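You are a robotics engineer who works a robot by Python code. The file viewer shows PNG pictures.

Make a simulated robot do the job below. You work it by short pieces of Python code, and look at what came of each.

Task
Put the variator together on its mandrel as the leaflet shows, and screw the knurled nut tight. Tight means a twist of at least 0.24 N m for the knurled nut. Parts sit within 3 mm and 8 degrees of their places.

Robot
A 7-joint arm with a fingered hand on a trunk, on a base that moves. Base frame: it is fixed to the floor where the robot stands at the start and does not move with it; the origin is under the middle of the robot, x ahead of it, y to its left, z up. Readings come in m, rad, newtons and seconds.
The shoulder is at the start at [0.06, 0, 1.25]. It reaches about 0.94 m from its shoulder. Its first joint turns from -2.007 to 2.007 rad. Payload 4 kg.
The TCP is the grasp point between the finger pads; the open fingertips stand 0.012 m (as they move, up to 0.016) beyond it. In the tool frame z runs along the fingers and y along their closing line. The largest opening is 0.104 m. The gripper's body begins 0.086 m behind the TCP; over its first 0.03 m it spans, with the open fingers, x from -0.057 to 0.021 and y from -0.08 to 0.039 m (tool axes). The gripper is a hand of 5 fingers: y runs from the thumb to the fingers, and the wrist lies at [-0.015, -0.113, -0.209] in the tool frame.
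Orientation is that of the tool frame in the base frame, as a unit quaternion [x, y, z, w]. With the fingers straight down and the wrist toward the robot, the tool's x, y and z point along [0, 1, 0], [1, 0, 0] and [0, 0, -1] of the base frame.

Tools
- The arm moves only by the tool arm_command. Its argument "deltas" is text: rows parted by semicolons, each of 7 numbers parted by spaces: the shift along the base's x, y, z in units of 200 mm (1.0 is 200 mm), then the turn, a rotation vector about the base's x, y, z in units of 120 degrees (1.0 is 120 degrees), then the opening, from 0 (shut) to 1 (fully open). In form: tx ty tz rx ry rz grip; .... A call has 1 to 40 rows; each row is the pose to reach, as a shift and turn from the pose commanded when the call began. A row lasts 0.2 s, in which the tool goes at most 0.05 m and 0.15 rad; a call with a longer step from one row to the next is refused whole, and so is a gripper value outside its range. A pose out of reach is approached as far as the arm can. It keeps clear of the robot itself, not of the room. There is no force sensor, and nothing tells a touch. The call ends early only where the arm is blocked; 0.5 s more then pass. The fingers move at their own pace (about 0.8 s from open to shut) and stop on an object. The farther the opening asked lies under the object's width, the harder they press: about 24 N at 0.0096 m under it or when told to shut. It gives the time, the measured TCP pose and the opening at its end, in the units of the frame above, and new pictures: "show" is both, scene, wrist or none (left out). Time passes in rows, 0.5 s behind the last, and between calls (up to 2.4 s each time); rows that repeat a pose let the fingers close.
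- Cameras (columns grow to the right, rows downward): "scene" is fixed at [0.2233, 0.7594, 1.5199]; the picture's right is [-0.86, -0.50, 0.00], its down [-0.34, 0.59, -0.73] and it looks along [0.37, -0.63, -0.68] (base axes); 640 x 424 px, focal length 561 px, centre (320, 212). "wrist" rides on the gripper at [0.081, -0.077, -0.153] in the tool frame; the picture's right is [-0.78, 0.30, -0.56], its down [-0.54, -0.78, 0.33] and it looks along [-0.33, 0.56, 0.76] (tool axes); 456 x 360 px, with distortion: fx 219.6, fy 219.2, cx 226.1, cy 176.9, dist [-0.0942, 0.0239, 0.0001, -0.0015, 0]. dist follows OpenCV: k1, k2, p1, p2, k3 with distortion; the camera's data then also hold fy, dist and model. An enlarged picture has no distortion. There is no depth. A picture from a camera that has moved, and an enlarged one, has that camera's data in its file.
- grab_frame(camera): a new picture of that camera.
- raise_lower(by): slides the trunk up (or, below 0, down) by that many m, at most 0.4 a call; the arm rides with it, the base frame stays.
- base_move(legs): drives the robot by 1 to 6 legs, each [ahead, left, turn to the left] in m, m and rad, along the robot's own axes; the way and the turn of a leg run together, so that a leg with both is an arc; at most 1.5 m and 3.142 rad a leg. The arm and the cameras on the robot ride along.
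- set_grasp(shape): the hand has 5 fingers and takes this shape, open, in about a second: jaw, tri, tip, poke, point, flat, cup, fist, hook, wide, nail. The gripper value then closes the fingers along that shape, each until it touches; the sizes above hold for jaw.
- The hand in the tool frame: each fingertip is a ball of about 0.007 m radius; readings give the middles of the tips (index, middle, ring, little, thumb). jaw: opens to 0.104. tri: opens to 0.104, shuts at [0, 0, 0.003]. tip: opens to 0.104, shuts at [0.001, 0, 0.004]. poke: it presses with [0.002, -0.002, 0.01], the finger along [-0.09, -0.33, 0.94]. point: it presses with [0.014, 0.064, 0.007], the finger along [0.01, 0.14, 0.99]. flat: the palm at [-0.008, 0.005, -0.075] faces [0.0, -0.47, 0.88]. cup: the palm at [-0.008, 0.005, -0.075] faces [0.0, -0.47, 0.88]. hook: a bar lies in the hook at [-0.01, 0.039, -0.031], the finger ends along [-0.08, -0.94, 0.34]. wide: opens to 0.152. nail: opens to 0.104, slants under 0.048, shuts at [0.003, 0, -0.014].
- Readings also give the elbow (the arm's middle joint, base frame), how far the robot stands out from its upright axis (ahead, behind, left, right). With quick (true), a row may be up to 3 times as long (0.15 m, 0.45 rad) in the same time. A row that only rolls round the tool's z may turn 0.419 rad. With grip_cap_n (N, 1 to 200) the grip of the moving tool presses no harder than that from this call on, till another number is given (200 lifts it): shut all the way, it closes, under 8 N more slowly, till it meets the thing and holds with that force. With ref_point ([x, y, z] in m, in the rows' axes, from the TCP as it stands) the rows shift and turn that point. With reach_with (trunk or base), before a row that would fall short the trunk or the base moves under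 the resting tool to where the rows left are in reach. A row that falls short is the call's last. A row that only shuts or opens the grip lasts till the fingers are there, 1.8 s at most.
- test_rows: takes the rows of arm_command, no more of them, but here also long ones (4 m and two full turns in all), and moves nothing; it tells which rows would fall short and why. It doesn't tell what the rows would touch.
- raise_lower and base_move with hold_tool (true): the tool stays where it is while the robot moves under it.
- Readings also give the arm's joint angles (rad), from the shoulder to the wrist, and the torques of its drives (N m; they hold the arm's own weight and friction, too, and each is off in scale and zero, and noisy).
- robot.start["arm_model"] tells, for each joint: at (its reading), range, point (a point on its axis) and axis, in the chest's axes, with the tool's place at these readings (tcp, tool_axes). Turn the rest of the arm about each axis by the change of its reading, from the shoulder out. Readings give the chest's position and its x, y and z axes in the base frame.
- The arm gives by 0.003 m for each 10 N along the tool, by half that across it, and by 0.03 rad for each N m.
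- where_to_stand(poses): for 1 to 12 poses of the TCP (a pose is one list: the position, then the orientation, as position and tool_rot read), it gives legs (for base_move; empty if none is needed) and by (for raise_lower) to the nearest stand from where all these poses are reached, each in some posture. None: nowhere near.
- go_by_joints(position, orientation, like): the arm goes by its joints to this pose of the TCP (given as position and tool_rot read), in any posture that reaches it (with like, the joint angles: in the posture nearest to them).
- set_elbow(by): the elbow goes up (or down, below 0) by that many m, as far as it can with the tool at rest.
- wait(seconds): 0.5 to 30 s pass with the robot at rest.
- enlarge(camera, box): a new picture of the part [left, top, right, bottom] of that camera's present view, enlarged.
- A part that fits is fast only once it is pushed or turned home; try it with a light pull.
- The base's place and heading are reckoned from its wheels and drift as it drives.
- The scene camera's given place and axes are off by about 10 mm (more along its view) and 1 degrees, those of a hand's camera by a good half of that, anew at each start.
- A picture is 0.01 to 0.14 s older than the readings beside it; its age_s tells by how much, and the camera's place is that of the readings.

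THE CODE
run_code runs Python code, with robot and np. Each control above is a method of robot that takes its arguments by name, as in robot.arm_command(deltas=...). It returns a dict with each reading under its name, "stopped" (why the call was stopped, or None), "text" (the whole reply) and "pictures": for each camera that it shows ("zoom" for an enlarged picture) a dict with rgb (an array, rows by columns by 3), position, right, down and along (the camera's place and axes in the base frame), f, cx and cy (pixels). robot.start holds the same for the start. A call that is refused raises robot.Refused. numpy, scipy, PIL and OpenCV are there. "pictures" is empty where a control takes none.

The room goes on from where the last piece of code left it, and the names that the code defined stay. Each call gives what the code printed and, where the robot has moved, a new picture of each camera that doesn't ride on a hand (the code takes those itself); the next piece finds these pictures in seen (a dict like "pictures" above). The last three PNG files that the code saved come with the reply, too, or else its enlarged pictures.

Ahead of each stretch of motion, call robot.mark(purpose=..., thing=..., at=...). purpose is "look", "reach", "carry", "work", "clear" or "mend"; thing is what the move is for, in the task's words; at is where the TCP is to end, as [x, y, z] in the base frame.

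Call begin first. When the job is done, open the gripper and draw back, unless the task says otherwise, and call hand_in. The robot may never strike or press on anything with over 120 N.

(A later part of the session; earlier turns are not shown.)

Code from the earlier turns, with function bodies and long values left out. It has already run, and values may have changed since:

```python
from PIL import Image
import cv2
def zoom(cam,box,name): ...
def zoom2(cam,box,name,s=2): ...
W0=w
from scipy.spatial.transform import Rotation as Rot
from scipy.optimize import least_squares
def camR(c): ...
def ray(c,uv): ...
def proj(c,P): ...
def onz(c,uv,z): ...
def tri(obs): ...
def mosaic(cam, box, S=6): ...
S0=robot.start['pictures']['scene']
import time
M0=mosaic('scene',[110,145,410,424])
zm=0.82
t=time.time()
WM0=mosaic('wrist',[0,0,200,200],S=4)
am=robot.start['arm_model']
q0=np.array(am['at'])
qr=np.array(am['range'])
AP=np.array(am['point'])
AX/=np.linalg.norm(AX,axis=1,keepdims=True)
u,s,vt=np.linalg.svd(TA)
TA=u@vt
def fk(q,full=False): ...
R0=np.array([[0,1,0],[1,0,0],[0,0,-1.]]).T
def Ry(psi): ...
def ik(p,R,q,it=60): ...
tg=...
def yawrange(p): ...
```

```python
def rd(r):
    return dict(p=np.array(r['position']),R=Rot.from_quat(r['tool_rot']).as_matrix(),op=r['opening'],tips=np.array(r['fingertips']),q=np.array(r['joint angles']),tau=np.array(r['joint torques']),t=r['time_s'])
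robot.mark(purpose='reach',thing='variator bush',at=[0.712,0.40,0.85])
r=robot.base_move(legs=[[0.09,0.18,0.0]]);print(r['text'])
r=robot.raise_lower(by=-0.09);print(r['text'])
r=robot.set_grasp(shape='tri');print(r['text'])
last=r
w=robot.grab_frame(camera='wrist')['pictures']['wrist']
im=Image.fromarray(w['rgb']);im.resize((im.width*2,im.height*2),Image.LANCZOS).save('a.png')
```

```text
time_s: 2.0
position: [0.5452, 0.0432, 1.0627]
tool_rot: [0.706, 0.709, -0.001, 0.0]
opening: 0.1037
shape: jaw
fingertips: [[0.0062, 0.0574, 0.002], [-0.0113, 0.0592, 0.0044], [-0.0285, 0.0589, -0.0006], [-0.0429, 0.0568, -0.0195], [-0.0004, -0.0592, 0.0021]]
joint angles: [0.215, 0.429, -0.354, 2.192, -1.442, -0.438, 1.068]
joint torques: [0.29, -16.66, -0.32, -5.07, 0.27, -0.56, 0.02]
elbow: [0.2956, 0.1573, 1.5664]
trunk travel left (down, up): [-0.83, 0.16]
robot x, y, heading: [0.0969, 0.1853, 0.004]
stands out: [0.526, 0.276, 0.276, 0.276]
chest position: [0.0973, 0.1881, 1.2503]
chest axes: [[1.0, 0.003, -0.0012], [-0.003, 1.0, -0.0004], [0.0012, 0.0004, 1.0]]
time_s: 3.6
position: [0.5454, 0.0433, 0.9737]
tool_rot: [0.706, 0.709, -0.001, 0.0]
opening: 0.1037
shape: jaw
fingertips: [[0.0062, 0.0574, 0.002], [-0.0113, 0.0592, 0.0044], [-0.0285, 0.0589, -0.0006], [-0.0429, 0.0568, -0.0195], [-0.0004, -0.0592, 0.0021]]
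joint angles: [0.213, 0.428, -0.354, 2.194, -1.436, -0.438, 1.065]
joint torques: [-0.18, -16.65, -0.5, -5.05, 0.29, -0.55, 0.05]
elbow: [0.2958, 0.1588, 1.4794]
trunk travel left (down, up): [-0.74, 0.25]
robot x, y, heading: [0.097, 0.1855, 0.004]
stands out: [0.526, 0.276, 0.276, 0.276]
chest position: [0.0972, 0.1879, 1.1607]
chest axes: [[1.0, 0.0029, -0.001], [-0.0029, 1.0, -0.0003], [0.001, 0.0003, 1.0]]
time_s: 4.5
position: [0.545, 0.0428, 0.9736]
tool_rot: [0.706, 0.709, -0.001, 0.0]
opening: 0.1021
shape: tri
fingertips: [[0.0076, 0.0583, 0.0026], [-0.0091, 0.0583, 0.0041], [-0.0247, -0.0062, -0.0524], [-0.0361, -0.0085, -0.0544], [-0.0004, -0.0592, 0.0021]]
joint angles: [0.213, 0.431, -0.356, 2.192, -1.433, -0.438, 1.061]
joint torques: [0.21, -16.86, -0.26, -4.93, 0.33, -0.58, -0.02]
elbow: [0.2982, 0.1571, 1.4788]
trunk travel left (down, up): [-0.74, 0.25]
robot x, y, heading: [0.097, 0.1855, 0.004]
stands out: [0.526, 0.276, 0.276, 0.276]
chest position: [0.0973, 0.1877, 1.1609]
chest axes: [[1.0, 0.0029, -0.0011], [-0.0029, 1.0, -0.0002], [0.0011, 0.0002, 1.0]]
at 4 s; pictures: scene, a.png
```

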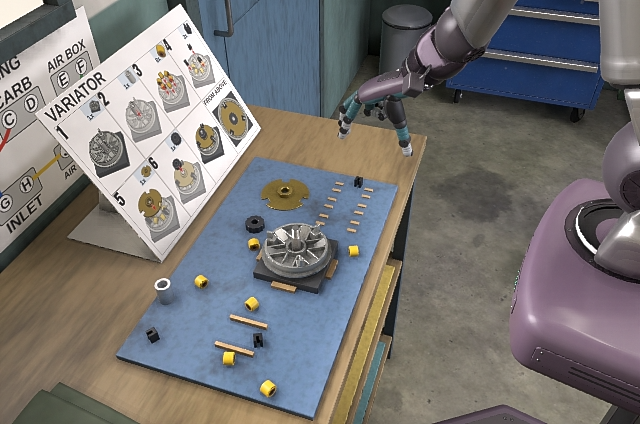

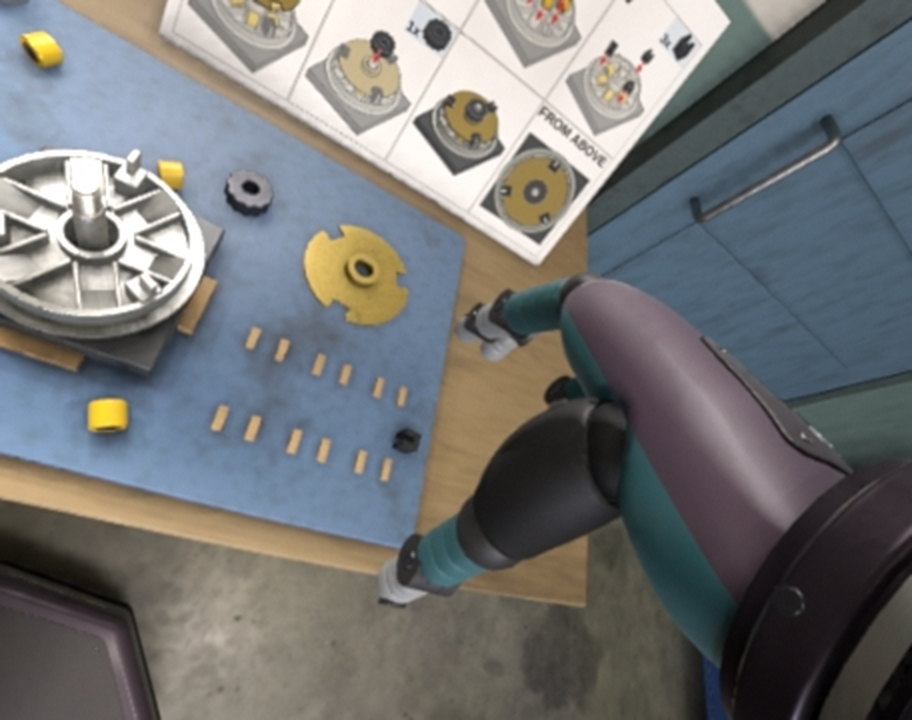

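```python
import pickle
def save(a,name,s=1):
    im=Image.fromarray(a)
    if s!=1: im=im.resize((int(im.width*s),int(im.height*s)),Image.LANCZOS)
    im.save(name)
def zoomat(cam,P,wd=None):
    c=robot.grab_frame(camera=cam)['pictures'][cam]
    H,Wd=c['rgb'].shape[:2]
    wd=wd or Wd/6; ht=wd*H/Wd
    u,v=proj(c,P)[0]
    u=np.clip(u,wd/2,Wd-wd/2);v=np.clip(v,ht/2,H-ht/2)
    return robot.enlarge(camera=cam,box=[int(round(u-wd/2)),int(round(v-ht/2)),int(round(u+wd/2)),int(round(v+ht/2))])['pictures']['zoom']
SN=[]
def snap(full=True):
    st=rd(last)
    w=robot.grab_frame(camera='wrist')['pictures']['wrist']
    d=dict(st=st,w=w,cmd=(cmdP.copy(),cmdR.copy()))
    if full: d['wm']=mosaic('wrist',[0,0,456,360],S=3)
    d['wz']=zoomat('wrist',st['p'],150)
    d['sz']=zoomat('scene',st['p']+[0,0,0.01])
    SN.append(d); return d
cmdP=np.array([0.5453,0.0431,0.9736]);cmdR=Ry(0.2);cmdO=0.104
OPMAX=0.104
def yaw_of(R): return np.degrees(np.arctan2(R[1,1],R[0,1]))
def send(poses,cap=None,test=False):
    global cmdP,cmdR,cmdO,last
    rows=[]
    for p,R,o in poses:
        rv=Rot.from_matrix(R@cmdR.T).as_rotvec()
        rows.append(' '.join('%.5f'%x for x in np.r_[(p-cmdP)/0.2,rv/np.radians(120),np.clip(o/OPMAX,0,1)]))
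    txt=';'.join(rows)
    if test: return robot.test_rows(deltas=txt)['text']
    kw={} if cap is None else dict(grip_cap_n=cap)
    r=robot.arm_command(deltas=txt,**kw)
    last=r;cmdP,cmdR,cmdO=np.array(poses[-1][0],float),poses[-1][1].copy(),poses[-1][2]
    s=rd(r)
    print('rows',len(rows),'t',r['time_s'],'stop',r['stopped'],'p',s['p'],'err mm',((s['p']-cmdP)*1e3).round(1),'rot err deg',np.degrees(Rot.from_matrix(s['R']@cmdR.T).as_rotvec()).round(2),'yaw %.1f'%yaw_of(s['R']),'op',s['op'])
    if r['stopped']: print(r['text'])
    return r
def path(wps,v=0.04,wv=0.14,blend=0.02,ease=True,start=None):
    # wps: (p,R or yaw,opening); smooth rows through them with rounded corners
    P=[cmdP if start is None else start[0]];Rs=[cmdR if start is None else start[1]];O=[cmdO if start is None else start[2]]
    for p,R,o in wps:
        P.append(np.array(p,float));Rs.append(Ry(R) if np.isscalar(R) else (Rs[-1] if R is None else R));O.append(O[-1] if o is None else o)
    # accumulated rotation vectors
    rv=[np.zeros(3)]
    for i in range(1,len(P)): rv.append(rv[-1]+Rot.from_matrix(Rs[i]@Rs[i-1].T).as_rotvec())
    X=np.c_[np.array(P),np.array(rv),np.array(O)]
    cost=lambda d:np.maximum(np.maximum(np.linalg.norm(d[...,:3],axis=-1)/v,np.linalg.norm(d[...,3:6],axis=-1)/wv),abs(d[...,6])/0.025)
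    pts=[X[0]]
    for i in range(1,len(X)-1):
        a=min(.45,blend/max(np.linalg.norm(X[i,:3]-X[i-1,:3]),1e-6));b=min(.45,blend/max(np.linalg.norm(X[i+1,:3]-X[i,:3]),1e-6))
        A=X[i]+(X[i-1]-X[i])*a;B=X[i]+(X[i+1]-X[i])*b
        for t in np.linspace(0,1,9): pts.append((1-t)**2*A+2*t*(1-t)*X[i]+t*t*B)
    pts.append(X[-1]);pts=np.array(pts)
    s=np.r_[0,np.cumsum(cost(np.diff(pts,axis=0))+1e-9)];L=s[-1]
    if ease and L>1.2:
        n=int(np.ceil(L+1.0));wgt=np.ones(n);wgt[0]=.6;wgt[-1]=.4
    else:
        n=max(1,int(np.ceil(L-1e-6)));wgt=np.ones(n)
    ss=np.cumsum(wgt)/wgt.sum()*L
    Y=np.array([np.interp(ss,s,pts[:,k]) for k in range(7)]).T
    out=[(y[:3],Rot.from_rotvec(y[3:6]).as_matrix()@Rs[0],y[6]) for y in Y]
    out[-1]=(P[-1],Rs[-1],O[-1])
    return out
d=snap()
print({k:v for k,v in d['w'].items() if k!='rgb'})
print(send(path([((0.7125,0.40,0.915),50,0.05),((0.7125,0.40,0.85),50,0.05)]),test=True))
send(path([((0.625,0.215,0.955),24,0.075)]))
d=snap()
save(d['wm']['rgb'],'a.png');save(d['sz']['rgb'],'b.png')
```

```text
{'position': array([0.4698, 0.124 , 1.1253]), 'right': array([ 0.2981, -0.7758,  0.5559]), 'down': array([-0.7765, -0.5359, -0.3314]), 'along': array([ 0.555 , -0.333 , -0.7623]), 'f': 219.6, 'cx': 226.1, 'cy': 176.9, 'fy': 219.2, 'dist': array([-0.0942,  0.0239,  0.0001, -0.0015,  0.    ]), 'model': 'radial', 'age_s': 0.054}
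every row is in reach
fingertips at the last pose, as now bent (base frame): [[0.742, 0.449, 0.846], [0.756, 0.439, 0.845], [0.726, 0.378, 0.901], [0.733, 0.37, 0.904], [0.673, 0.355, 0.847]]
rows 6 t 7.0 stop None p [0.6234 0.2148 0.9546] err mm [-1.6 -0.2 -0.4] rot err deg [-0.19  0.12 -0.01] yaw 24.0 op 0.0738
at 7 s; pictures: scene, a.png, b.png
```

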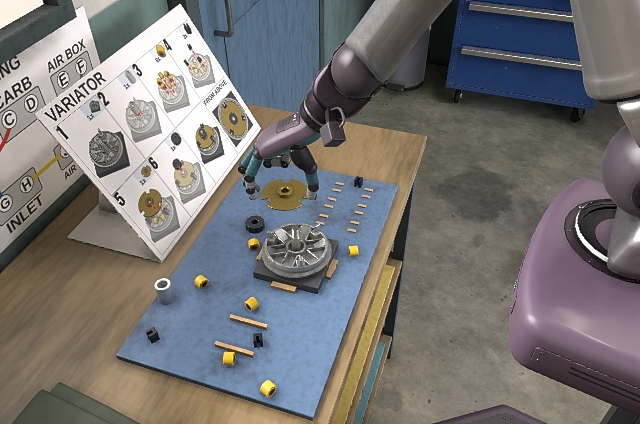

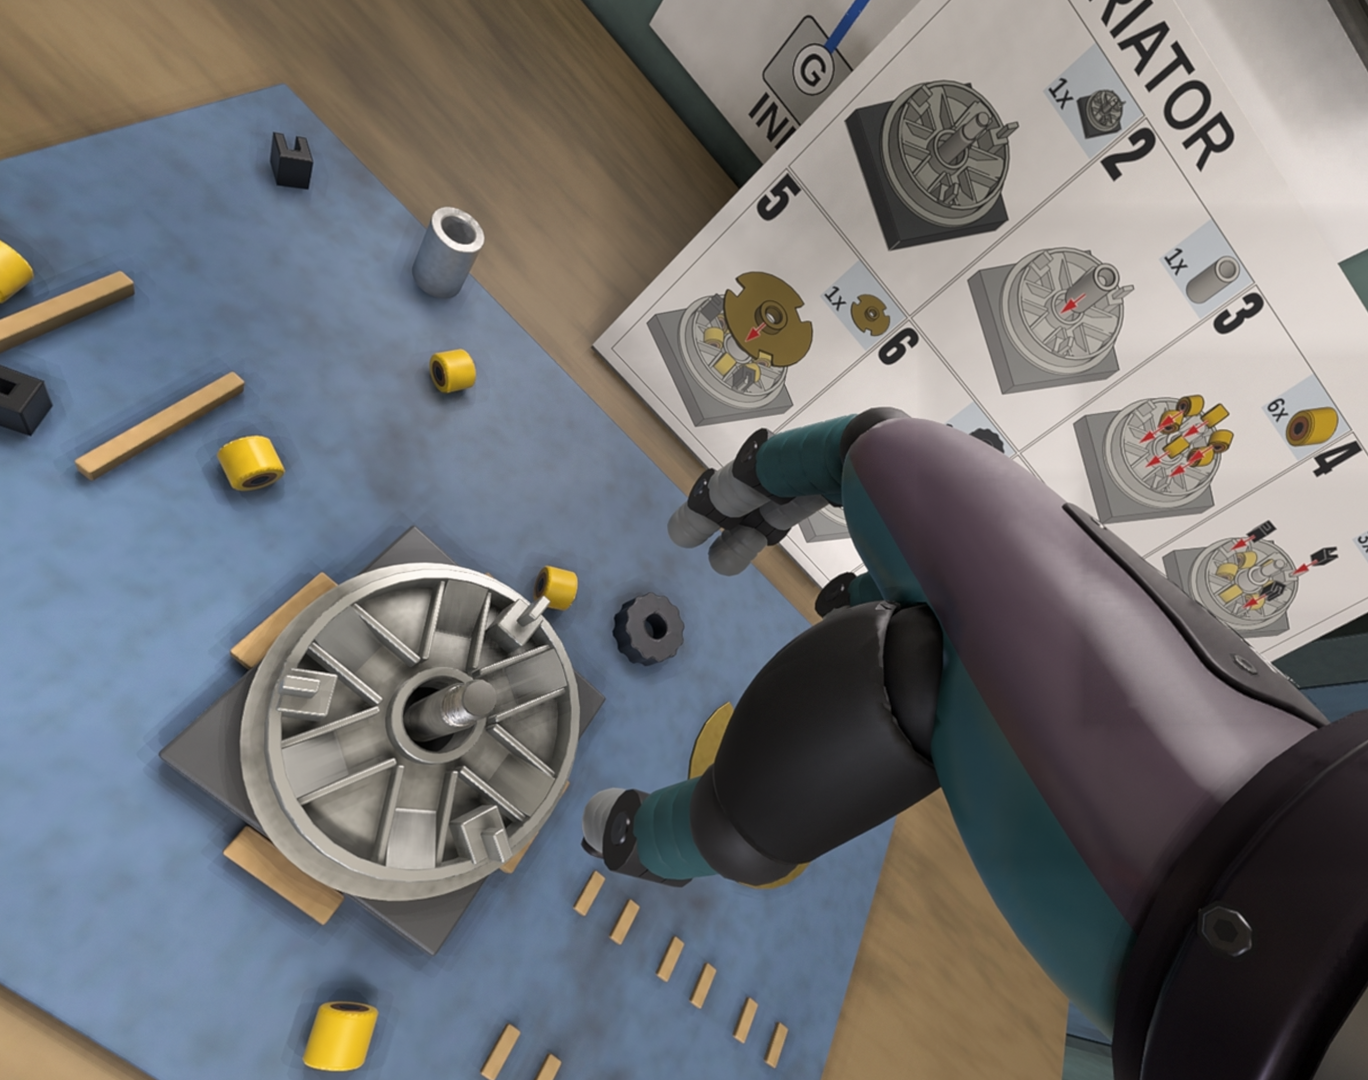

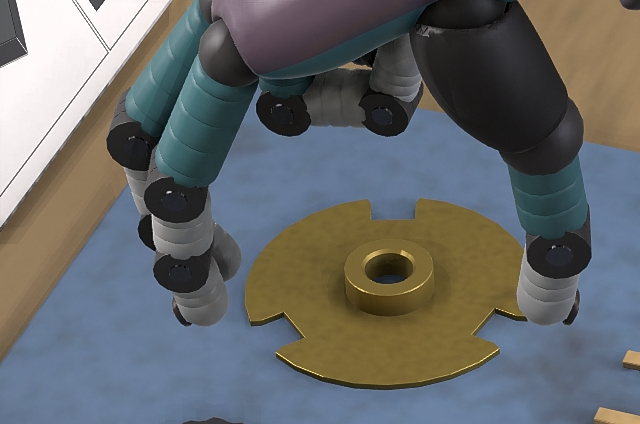

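```python
print({k:v for k,v in d['w'].items() if k in('position','right','down','along')})
print({k:v for k,v in d['wm'].items() if k in('position','right','down','along')})
print({k:v for k,v in d['wz'].items() if k!='rgb'})
PM=mosaic('wrist',[50,165,215,325],S=6)
print({k:v for k,v in PM.items() if k in('position','right','down','along')})
save(PM['rgb'],'a.png',1.5)
save(SN[0]['wm']['rgb'],'b.png')
print(last['text'])
```

```text
{'position': array([0.5196, 0.2571, 1.1068]), 'right': array([ 0.5877, -0.5862,  0.5576]), 'down': array([-0.4931, -0.8059, -0.3275]), 'along': array([ 0.6414, -0.0824, -0.7628])}
{'position': array([0.5196, 0.2571, 1.1068]), 'right': array([ 0.5877, -0.5862,  0.5576]), 'down': array([-0.4931, -0.8059, -0.3275]), 'along': array([ 0.6414, -0.0824, -0.7628])}
{'position': array([0.5196, 0.2571, 1.1068]), 'right': array([ 0.5877, -0.5862,  0.5576]), 'down': array([-0.4931, -0.8059, -0.3275]), 'along': array([ 0.6414, -0.0824, -0.7628]), 'f': 644.2, 'cx': 224.5, 'cy': 62.2, 'age_s': 0.028}
{'position': array([0.5196, 0.2571, 1.1068]), 'right': array([ 0.5877, -0.5862,  0.5576]), 'down': array([-0.4931, -0.8059, -0.3275]), 'along': array([ 0.6414, -0.0824, -0.7628])}
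time_s: 7.0
position: [0.6234, 0.2148, 0.9546]
tool_rot: [0.545, 0.839, -0.002, 0.0]
opening: 0.0738
shape: tri
fingertips: [[0.008, 0.0439, 0.004], [-0.0084, 0.0436, 0.0048], [-0.0254, -0.0064, -0.055], [-0.0364, -0.0078, -0.062], [0.0005, -0.0453, 0.003]]
joint angles: [-0.03, 0.555, -0.147, 2.026, -1.494, -0.361, 1.112]
joint torques: [0.62, -20.11, -0.11, -4.87, 0.18, -0.68, -0.01]
elbow: [0.3383, 0.1948, 1.4609]
joints allow a turn about the tool's z of: [4.014, -5.585]
trunk travel left (down, up): [-0.74, 0.25]
robot x, y, heading: [0.097, 0.1855, 0.004]
stands out: [0.601, 0.276, 0.276, 0.276]
chest position: [0.0977, 0.1882, 1.1609]
chest axes: [[1.0, 0.0029, -0.0014], [-0.0029, 1.0, -0.0006], [0.0014, 0.0006, 1.0]]
at 7 s; pictures: a.png, b.png
```

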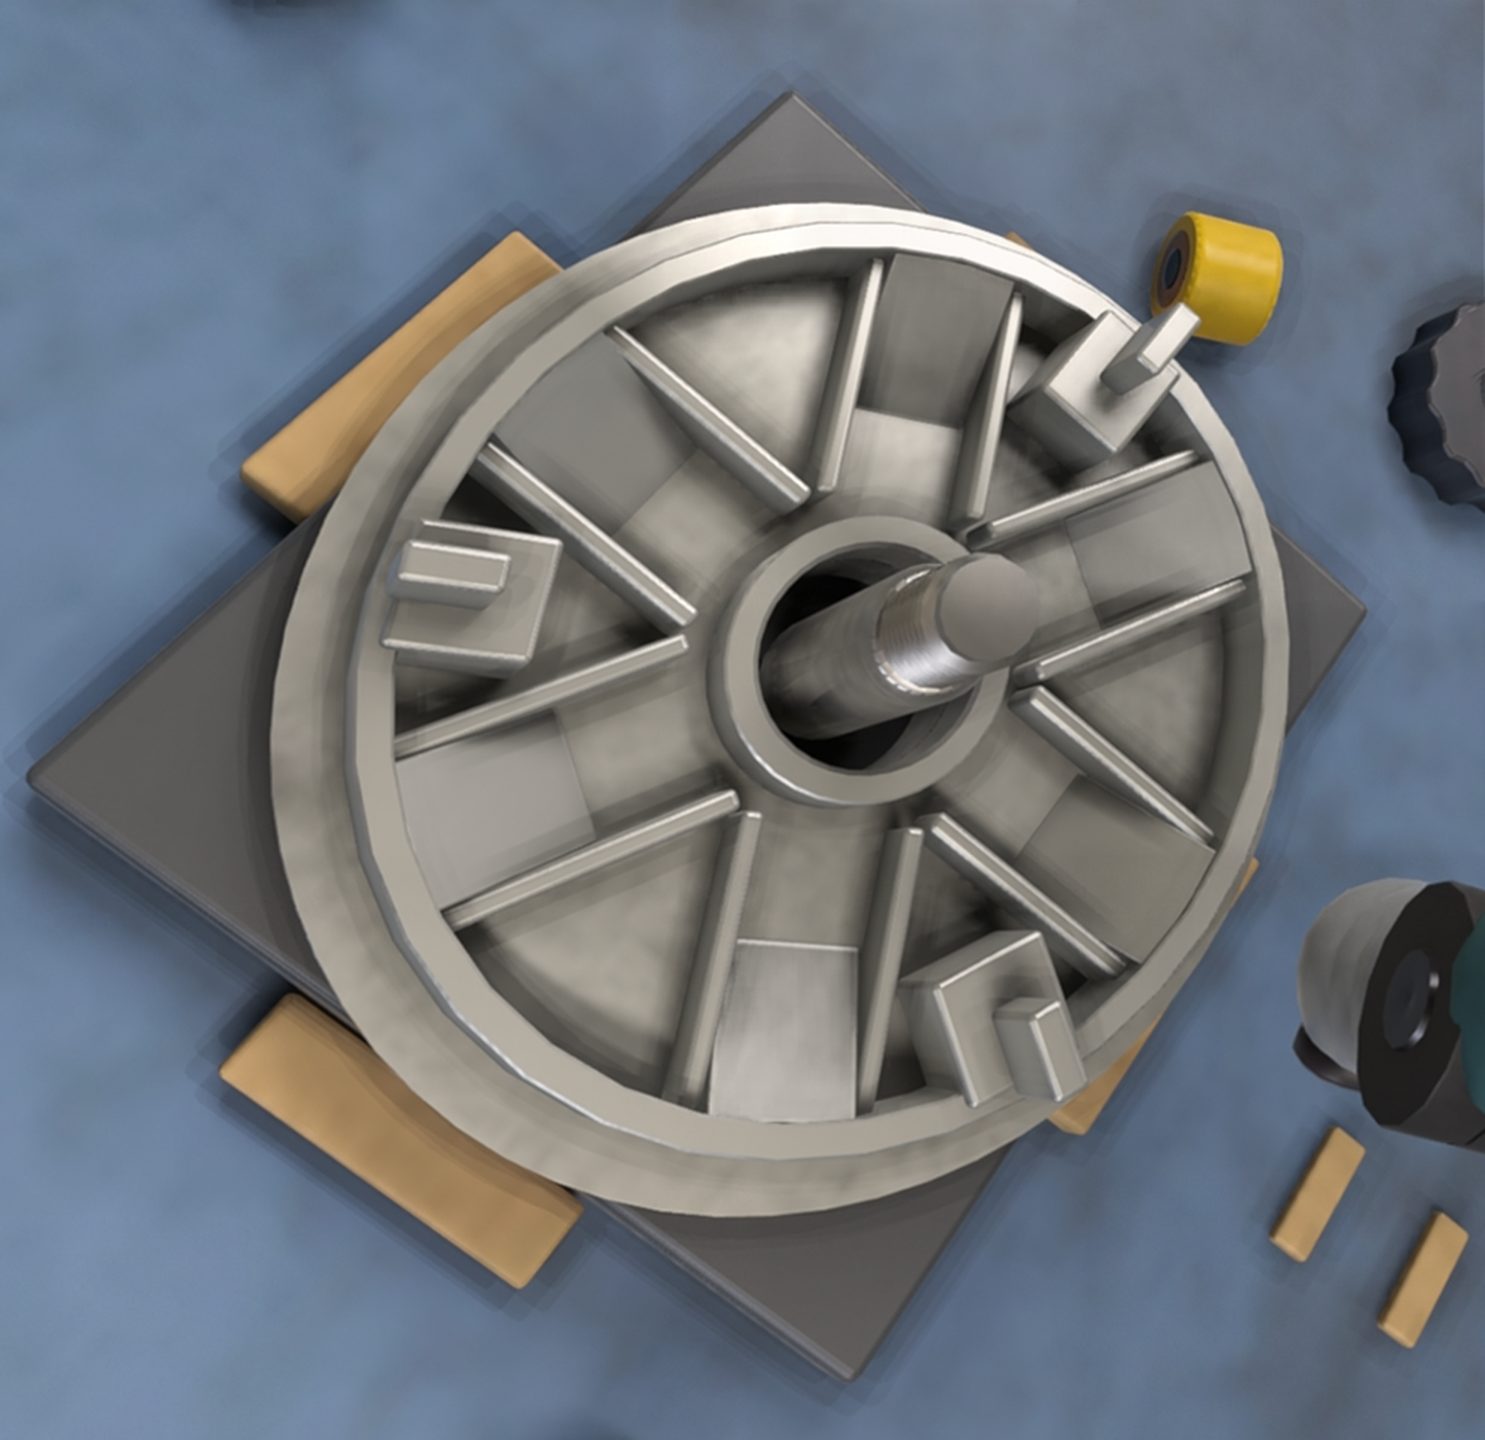

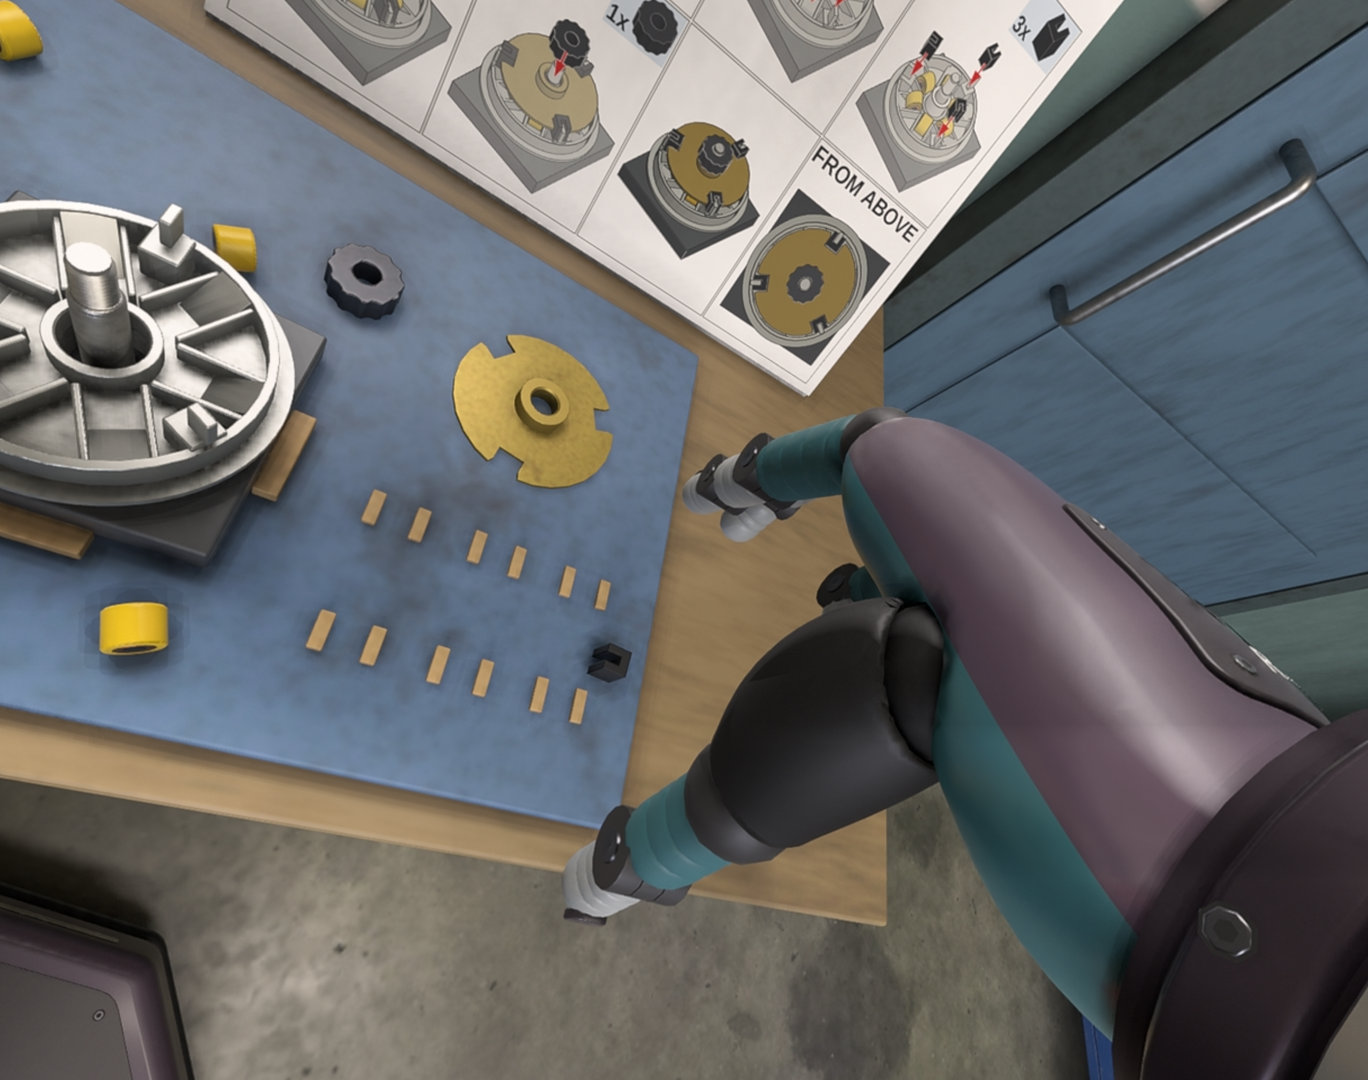

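```python
send(path([((0.708,0.398,0.915),52,0.05)]))
d=snap()
save(d['wm']['rgb'],'a.png');save(d['sz']['rgb'],'b.png')
print(last['text'])
```

```text
rows 7 t 9.5 stop None p [0.707  0.398  0.9139] err mm [-1.   0.  -1.1] rot err deg [-0.43  0.15  0.08] yaw 52.1 op 0.0492
time_s: 9.5
position: [0.707, 0.398, 0.9139]
tool_rot: [0.325, 0.946, -0.004, 0.0]
opening: 0.0492
shape: tri
fingertips: [[0.0094, 0.0321, 0.0036], [-0.0087, 0.0322, 0.0038], [-0.0244, -0.0077, -0.0558], [-0.0374, -0.0081, -0.0613], [0.0002, -0.0325, 0.0028]]
joint angles: [-0.314, 0.883, -0.14, 1.527, -1.909, -0.506, 1.44]
joint torques: [0.39, -25.58, -0.15, -6.6, 0.29, -0.28, 0.1]
elbow: [0.4128, 0.2732, 1.3841]
joints allow a turn about the tool's z of: [0.698, -2.094]
trunk travel left (down, up): [-0.74, 0.25]
robot x, y, heading: [0.097, 0.1855, 0.004]
stands out: [0.676, 0.276, 0.276, 0.276]
chest position: [0.0972, 0.1886, 1.161]
chest axes: [[1.0, 0.0029, -0.0019], [-0.0029, 1.0, -0.0012], [0.0019, 0.0012, 1.0]]
at 10 s; pictures: scene, a.png, b.png
```

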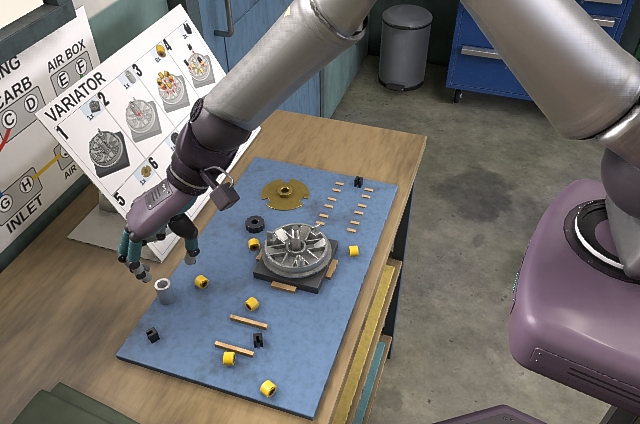

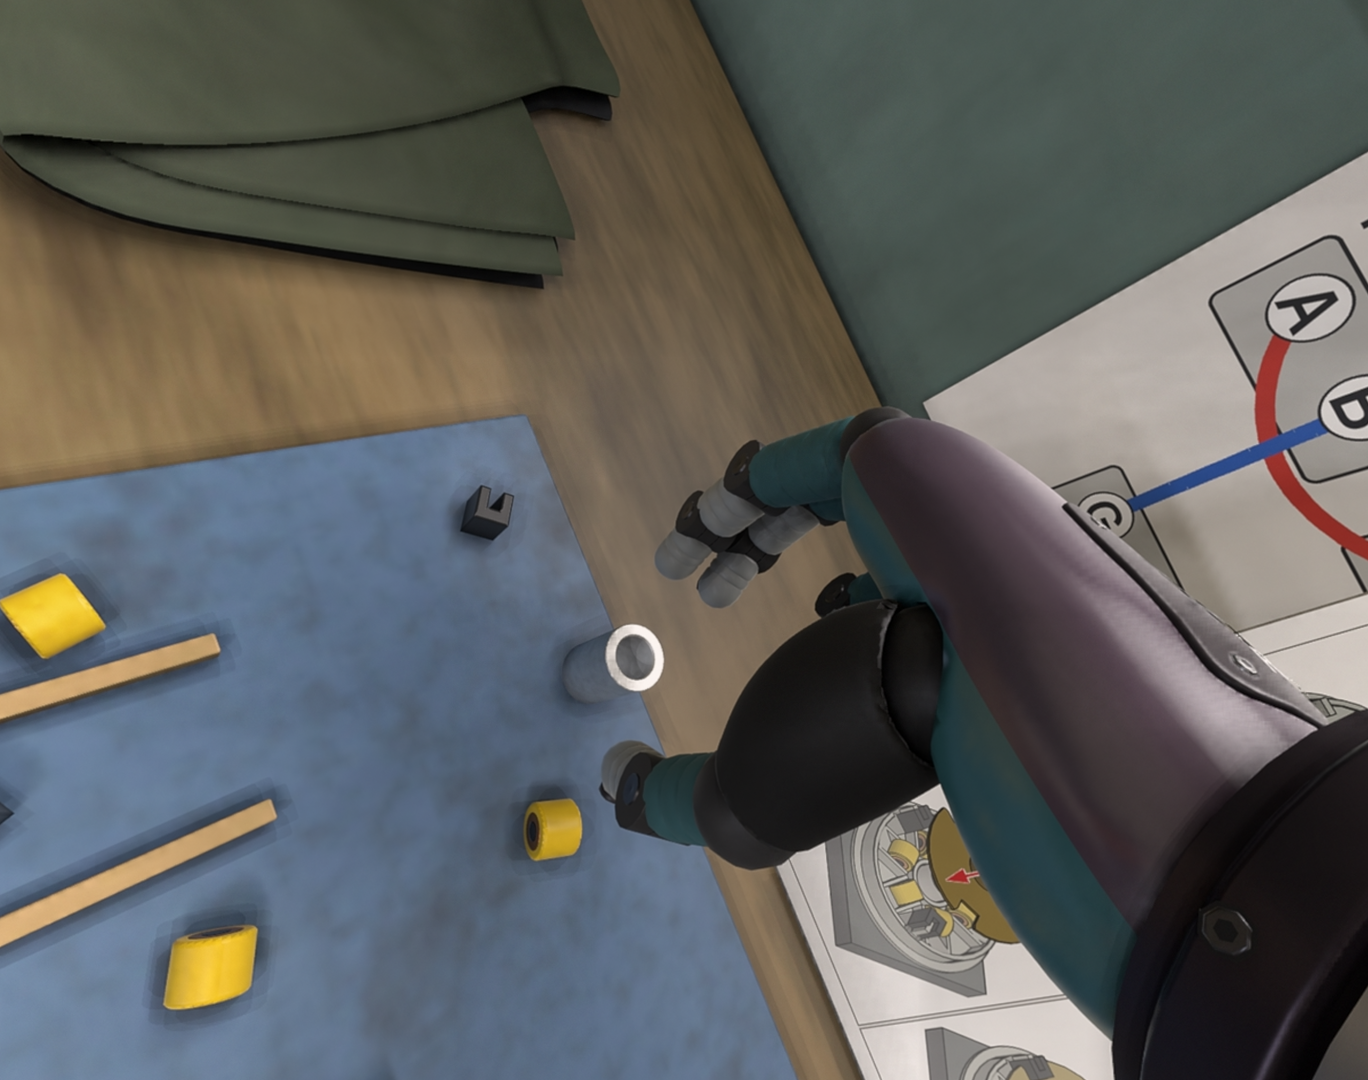

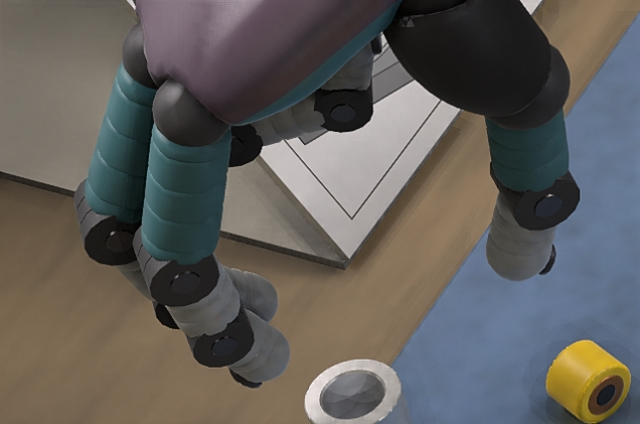

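```python
CM=mosaic('wrist',[140,150,260,300],S=6); SN[2]['z6']=CM; SN[1]['z6']=PM
# nominal hand-eye from the readings
HEt=np.array([0.081,-0.077,-0.153])
Rs=[s['st']['R'].T@camR(s['w']) for s in SN]+[Rot.from_quat(robot.start['tool_rot']).as_matrix().T@camR(W0)]
HER=Rot.from_matrix(Rs).mean().as_matrix()
print(HER.T,[np.degrees(Rot.from_matrix(x@HER.T).as_rotvec()).round(2) for x in Rs])
print([ (s['st']['R'].T@(s['w']['position']-s['st']['p'])) for s in SN])
def mkcam(c,pos,R):
    o=dict(c);o['position']=pos;o['right'],o['down'],o['along']=R.T;return o
def rv2(x): return cv2.Rodrigues(np.array(x,float))[0]
def scam(c,x=None):
    x=CAL['s'] if x is None else x
    return mkcam(c,S0['position']+x[:3],rv2(x[3:6])@camR(S0))
def toolpose(c,dx=None):
    R=camR(c)@HER.T;p=c['position']-R@HEt
    if dx is not None: p=p+dx[:3];R=rv2(dx[3:6])@R
    return p,R
def wcam(c,dx=None,x=None):
    x=CAL['w'] if x is None else x
    p,R=toolpose(c,dx)
    return mkcam(c,p+R@(HEt+x[:3]),R@rv2(x[3:6])@HER)
CAL=dict(s=np.zeros(6),w=np.zeros(6))
OB={'S':{'mFR':(871,71),'mNR':(1727,243),'mNL':(1215,1636),'mFL':(37,1262),'B1':(861,762),'B2':(1247,858),'B3':(1369,576),'man':(1112,499),'bush':(314,834),'nut':(868,460),'boss':(1050,270),'leaf':(308,702),'r3':(567,834)},
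0:{'mFR':(697,357),'B3':(207,557),'B4':(326,339),'man':(90,259),'nut':(367,272),'boss':(545,401)},
1:{'mFL':(286,85),'B1':(415,526),'B2':(160,754),'B3':(434,953),'B4':(606,698),'man':(479,698),'bush':(458,229),'nut':(656,626),'leaf':(594,346),'r3':(438,372),'n5':(501,1051)},
2:{'mFL':(526,416),'bush':(635,658),'r3':(532,831)}}
for i,uv in enumerate([(1377,232),(1358,271),(1331,325),(1311,367),(1283,425),(1261,468)]):OB['S']['f%d'%i]=uv
for i,uv in enumerate([(1552,269),(1535,308),(1511,364),(1493,406),(1468,465),(1449,511)]):OB['S']['n%d'%i]=uv
for i,uv in enumerate([(603,594),(568,581),(517,561),(478,546),(421,524),(375,507)]):OB[0]['f%d'%i]=uv
for i,uv in enumerate([(578,705),(539,693),(483,677),(438,663),(374,644),(321,629)]):OB[0]['n%d'%i]=uv
for i,uv in enumerate([(777,1044),(746,1020),(704,985),(671,959),(626,921),(590,892)]):OB[1]['f%d'%i]=uv
TW={0:{0:(701,494),1:(738,524)},1:{0:(686,528),1:(728,556),4:(608,815)},2:{0:(674,558),1:(717,586),4:(627,768)}}
TS={1:{0:(206,303),4:(543,299)},2:{0:(262,356),1:(251,297),4:(516,251)}}
names=sorted({k for v in OB.values() for k in v})
P0=np.array([onz(M0,OB['S'][n],0.83)[0] if n in OB['S'] else [0.64,0.19,0.83] for n in names])
def res(x,pr=False):
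    xs,xw=x[:6],x[6:12];dx=x[12:30].reshape(3,6);P=dict(zip(names,x[32:].reshape(-1,3)));out=[]
    for k,ob in OB.items():
        c=scam(M0,xs) if k=='S' else wcam(SN[k]['wm'],dx[k],xw)
        e=proj(c,[P[n] for n in ob])-np.array(list(ob.values()));out.append(e.ravel()/(2 if k=='S' else 1.2))
        if pr:print(k,dict(zip(ob,e.round(1).tolist())))
    for T,nm in((TW,'w'),(TS,'s')):
        for k,ob in T.items():
            p,R=toolpose(SN[k]['w'],dx[k]);c=wcam(SN[k]['wm'],dx[k],xw) if nm=='w' else scam(SN[k]['sz'],xs)
            e=proj(c,SN[k]['st']['tips'][list(ob)]@R.T+p)-np.array(list(ob.values()));out.append(e.ravel()/4)
            if pr:print(nm,k,e.round(1).tolist())
    out.append([(P[n][2]-x[30])/.0003 for n in names if n[0]=='m' and n!='man'])
    out.append([(P[n][2]-x[31])/.0003 for n in names if n[0] in'fn' and n!='nut'])
    out+= [xs[:3]/.012,xs[3:]/.017,xw[:3]/.006,xw[3:]/.01,(dx[:,:3]/.0004).ravel(),(dx[:,3:]/.002).ravel()]
    return np.concatenate(out)
sol=least_squares(res,np.r_[np.zeros(30),.82,.82,P0.ravel()],x_scale=1e-3)
res(sol.x,True);x=sol.x
sd=np.sqrt(np.diag(np.linalg.inv(sol.jac.T@sol.jac)))
print(x[:12],sd[:12],x[12:30].reshape(3,6),x[30:32],sep='\n')
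PT=dict(zip(names,x[32:].reshape(-1,3)))
for i,n in enumerate(names):print(n,PT[n],sd[32+3*i:35+3*i])
CAL=dict(s=x[:6],w=x[6:12]);DX=list(x[12:30].reshape(3,6))
save(CM['rgb'],'a.png',1.5)
```

```text
[[-0.7767  0.295  -0.5565]
 [-0.5338 -0.7773  0.333 ]
 [-0.3344  0.5557  0.7612]] [array([0.03, 0.07, 0.09]), array([ 0.08, -0.06, -0.08]), array([ 0.01, -0.01,  0.04]), array([-0.12, -0.  , -0.05])]
[array([ 0.0813, -0.0751, -0.1517]), array([ 0.0805, -0.0782, -0.1521]), array([ 0.0801, -0.0776, -0.1528])]
S {'mFR': [-0.1, 0.9], 'mNR': [0.0, -0.0], 'mNL': [-0.0, -0.0], 'mFL': [-0.9, -1.1], 'B1': [-1.1, -0.6], 'B2': [-0.8, -0.0], 'B3': [-0.3, 1.7], 'man': [0.2, -0.3], 'bush': [1.7, 0.6], 'nut': [0.2, -0.1], 'boss': [0.3, 0.3], 'leaf': [0.0, 0.0], 'r3': [-0.1, 0.2], 'f0': [-0.3, -0.3], 'f1': [0.4, -0.2], 'f2': [0.3, -0.1], 'f3': [0.6, -0.8], 'f4': [-0.2, -1.4], 'f5': [0.2, 0.2], 'n0': [-0.1, -0.3], 'n1': [-0.5, 0.3], 'n2': [0.3, -0.2], 'n3': [-0.4, 0.3], 'n4': [-0.4, -0.1], 'n5': [-0.1, -0.0]}
0 {'mFR': [0.5, -0.0], 'B3': [0.2, -1.1], 'B4': [0.4, -0.4], 'man': [-0.4, 0.6], 'nut': [-0.2, 0.3], 'boss': [0.2, -0.2], 'f0': [-0.0, 0.2], 'f1': [-0.2, 0.2], 'f2': [0.4, 0.4], 'f3': [-0.2, 0.5], 'f4': [-0.2, 0.1], 'f5': [-0.2, -0.4], 'n0': [-0.1, 0.1], 'n1': [0.1, 0.3], 'n2': [-0.1, -0.1], 'n3': [0.1, 0.2], 'n4': [-0.0, 0.2], 'n5': [0.1, 0.1]}
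1 {'mFL': [-0.0, 0.3], 'B1': [-0.5, 0.5], 'B2': [-0.1, 0.3], 'B3': [0.2, 1.0], 'B4': [-0.5, 0.2], 'man': [0.5, -0.5], 'bush': [1.1, 0.1], 'nut': [0.2, -0.4], 'leaf': [0.0, -0.0], 'r3': [0.4, -0.2], 'n5': [-0.1, -0.1], 'f0': [-0.1, -0.1], 'f1': [0.1, -0.3], 'f2': [-0.4, -0.5], 'f3': [-0.0, -0.6], 'f4': [-0.3, -0.1], 'f5': [0.3, 0.3]}
2 {'mFL': [-0.7, -0.2], 'bush': [-0.1, -1.0], 'r3': [-0.3, 0.1]}
w 0 [[2.3, -0.4], [-0.1, -1.6]]
w 1 [[1.4, -0.2], [-4.0, 0.1], [1.0, 4.9]]
w 2 [[-0.3, -3.7], [0.4, -2.0], [0.9, 2.0]]
s 1 [[0.3, -2.2], [4.7, -0.6]]
s 2 [[-1.6, 0.3], [-3.0, 7.5], [3.5, -1.1]]
[ 0.0074  0.0047 -0.0007 -0.004  -0.0144 -0.0035 -0.0006  0.001  -0.0018 -0.0021 -0.0018 -0.0043]
[0.0045 0.0026 0.0033 0.003  0.0053 0.0033 0.001  0.001  0.0011 0.0046 0.0038 0.0028]
[[-0.0002 -0.0001 -0.     -0.0006  0.0001 -0.0005]
 [ 0.0003 -0.0001 -0.0001 -0.0001 -0.0001 -0.0002]
 [-0.0002  0.0002  0.0001  0.0005  0.0004  0.0004]]
[0.8303 0.8335]
B1 [0.631  0.2991 0.8461] [0.0009 0.0007 0.0015]
B2 [0.5241 0.2777 0.8467] [0.0007 0.0007 0.0016]
B3 [0.546  0.1714 0.8456] [0.0008 0.0008 0.0016]
B4 [0.6526 0.1928 0.8463] [0.0014 0.0008 0.002 ]
boss [0.6993 0.0988 0.8429] [0.0015 0.0012 0.0017]
bush [0.7238 0.4028 0.8682] [0.0011 0.0006 0.0014]
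f0 [0.6246 0.0218 0.8335] [0.0013 0.0013 0.0015]
f1 [0.6203 0.0418 0.8335] [0.0013 0.0012 0.0015]
f2 [0.615  0.069  0.8335] [0.0012 0.0011 0.0015]
f3 [0.6109 0.0889 0.8335] [0.0012 0.001  0.0015]
f4 [0.6057 0.1159 0.8335] [0.0011 0.0009 0.0015]
f5 [0.6015 0.1361 0.8335] [0.0011 0.0009 0.0015]
leaf [0.7927 0.3419 0.8235] [0.0016 0.0009 0.0018]
mFL [0.7201 0.5163 0.8303] [0.0011 0.0008 0.0015]
mFR [0.819  0.0272 0.8303] [0.0022 0.0017 0.0015]
mNL [0.4269 0.4585 0.8303] [0.0011 0.0011 0.0015]
mNR [ 0.5257 -0.0316  0.8303] [0.0013 0.0023 0.0015]
man [0.5882 0.2355 0.9102] [0.0007 0.0006 0.0012]
n0 [0.5674 0.0109 0.8335] [0.0012 0.0013 0.0015]
n1 [0.5635 0.0309 0.8335] [0.0012 0.0012 0.0015]
n2 [0.558  0.0579 0.8335] [0.0011 0.0011 0.0015]
n3 [0.5541 0.078  0.8335] [0.0011 0.001  0.0015]
n4 [0.5488 0.1047 0.8335] [0.001  0.001  0.0015]
n5 [0.5444 0.125  0.8335] [0.0009 0.0009 0.0015]
nut [0.6973 0.2004 0.8454] [0.0012 0.0009 0.0015]
r3 [0.686  0.3553 0.8419] [0.001  0.0006 0.0014]
at 10 s; pictures: a.png
```

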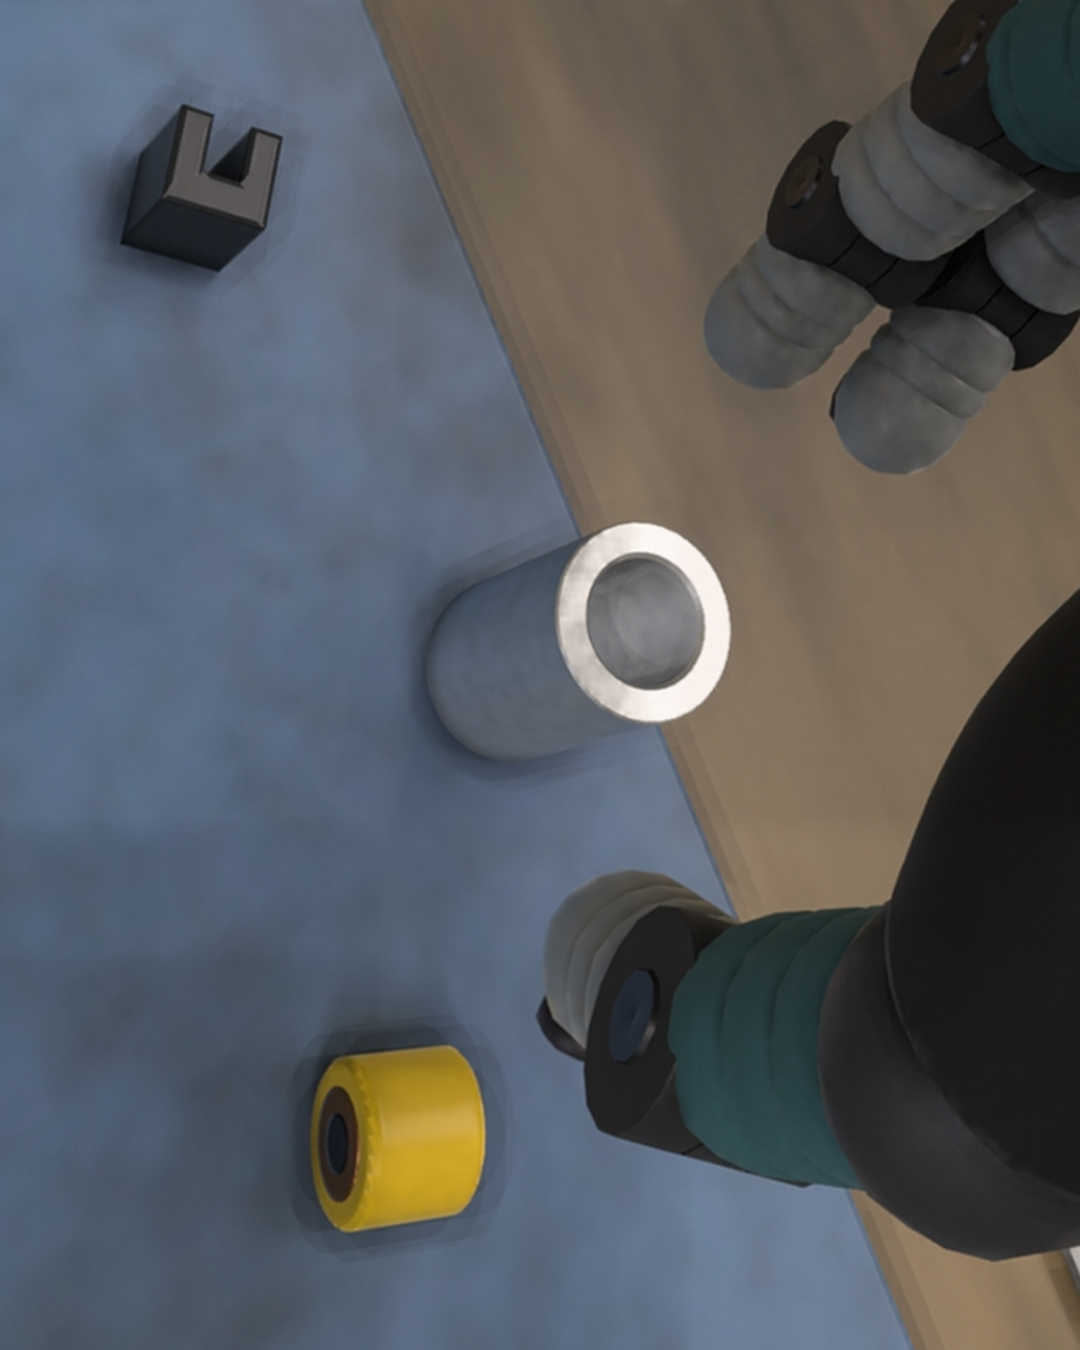

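```python
SZ=robot.enlarge(camera='scene',box=[245,210,345,290])['pictures']['zoom']
cs=scam(SZ);cw=wcam(PM,DX[1])
def T2(a,b):
    P,e=tri([(cs,(np.array(a)+.5)/2-.5),(cw,(np.array(b)+.5)/1.5-.5)]);return P,round(e[0]*1e3,2)
C=PT['man'][:2]
for n,a,b in [('fin near top',(701,513),(454,565)),('fin left top',(372,230),(1169,337)),('fin right top',(876,160),(1057,1050)),
 ('ped right corner',(858,271),(938,985)),('ped right corner2',(803,231),(1036,932)),('ped left',(421,333),(1040,388)),('ped left',(450,281),(1115,452)),('ped near',(651,533),(561,539)),('ped near',(668,602),(424,521)),
 ('wall end',(780,411),(748,818)),('wall end',(773,423),(733,799)),('wall end',(548,446),(826,488)),('wall end',(557,456),(803,495)),('hub c',(654,385),(859,658)),('man',(643,190),(988,607)),('ramp foot',(841,366),(856,946)),('ramp foot',(565,298),(1070,538))]:
    P,e=T2(a,b);v=P[:2]-C;print(n,P,e,'r %.1f az %.1f h %.1f'%(np.linalg.norm(v)*1e3,np.degrees(np.arctan2(v[1],v[0])),(P[2]-.8303)*1e3))
def ortho(c,ctr,z,half=0.06,ppm=8):
    n=int(2*half*1e3*ppm);g=(np.arange(n)-n/2)/ppm*1e-3
    # picture up = +x, picture left = +y
    X=ctr[0]-g[:,None]+0*g[None];Y=ctr[1]-g[None]+0*g[:,None]
    uv=proj(c,np.c_[X.ravel(),Y.ravel(),np.full(X.size,z)]).astype(np.float32).reshape(n,n,2)
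    return cv2.remap(c['rgb'],uv[...,0],uv[...,1],cv2.INTER_CUBIC)
save(SZ['rgb'],'a.png',2)
```

```text
fin near top [0.5582 0.2696 0.8884] 0.18 r 45.4 az 131.4 h 58.1
fin left top [0.6322 0.2446 0.889 ] 0.18 r 44.9 az 11.6 h 58.7
fin right top [0.5735 0.193  0.8885] 0.12 r 45.0 az -109.1 h 58.2
ped right corner [0.5711 0.2035 0.8748] 0.2 r 36.2 az -118.0 h 44.5
ped right corner2 [0.5825 0.2003 0.8752] 0.17 r 35.7 az -99.2 h 44.9
ped left [0.6213 0.2487 0.8756] 0.41 r 35.7 az 21.6 h 45.3
ped left [0.6241 0.2367 0.8752] 0.28 r 35.9 az 1.8 h 44.9
ped near [0.5694 0.2663 0.8752] 0.07 r 36.1 az 121.3 h 44.9
ped near [0.5608 0.2758 0.8738] 0.01 r 48.7 az 124.2 h 43.5
wall end [0.5685 0.2305 0.8692] 0.45 r 20.4 az -165.7 h 38.9
wall end [0.5684 0.233  0.869 ] 0.29 r 20.0 az -172.8 h 38.7
wall end [0.5957 0.2541 0.8691] 0.01 r 20.1 az 68.0 h 38.8
wall end [0.5933 0.2551 0.869 ] 0.13 r 20.2 az 75.2 h 38.7
hub c [0.5871 0.2365 0.8708] 0.51 r 1.5 az 136.8 h 40.5
man [0.5881 0.2358 0.9109] 0.14 r 0.2 az 111.5 h 80.6
ramp foot [0.5704 0.2102 0.8601] 0.01 r 31.0 az -125.1 h 29.8
ramp foot [0.6096 0.2315 0.8758] 2.72 r 21.8 az -10.7 h 45.5
at 10 s; pictures: a.png
```

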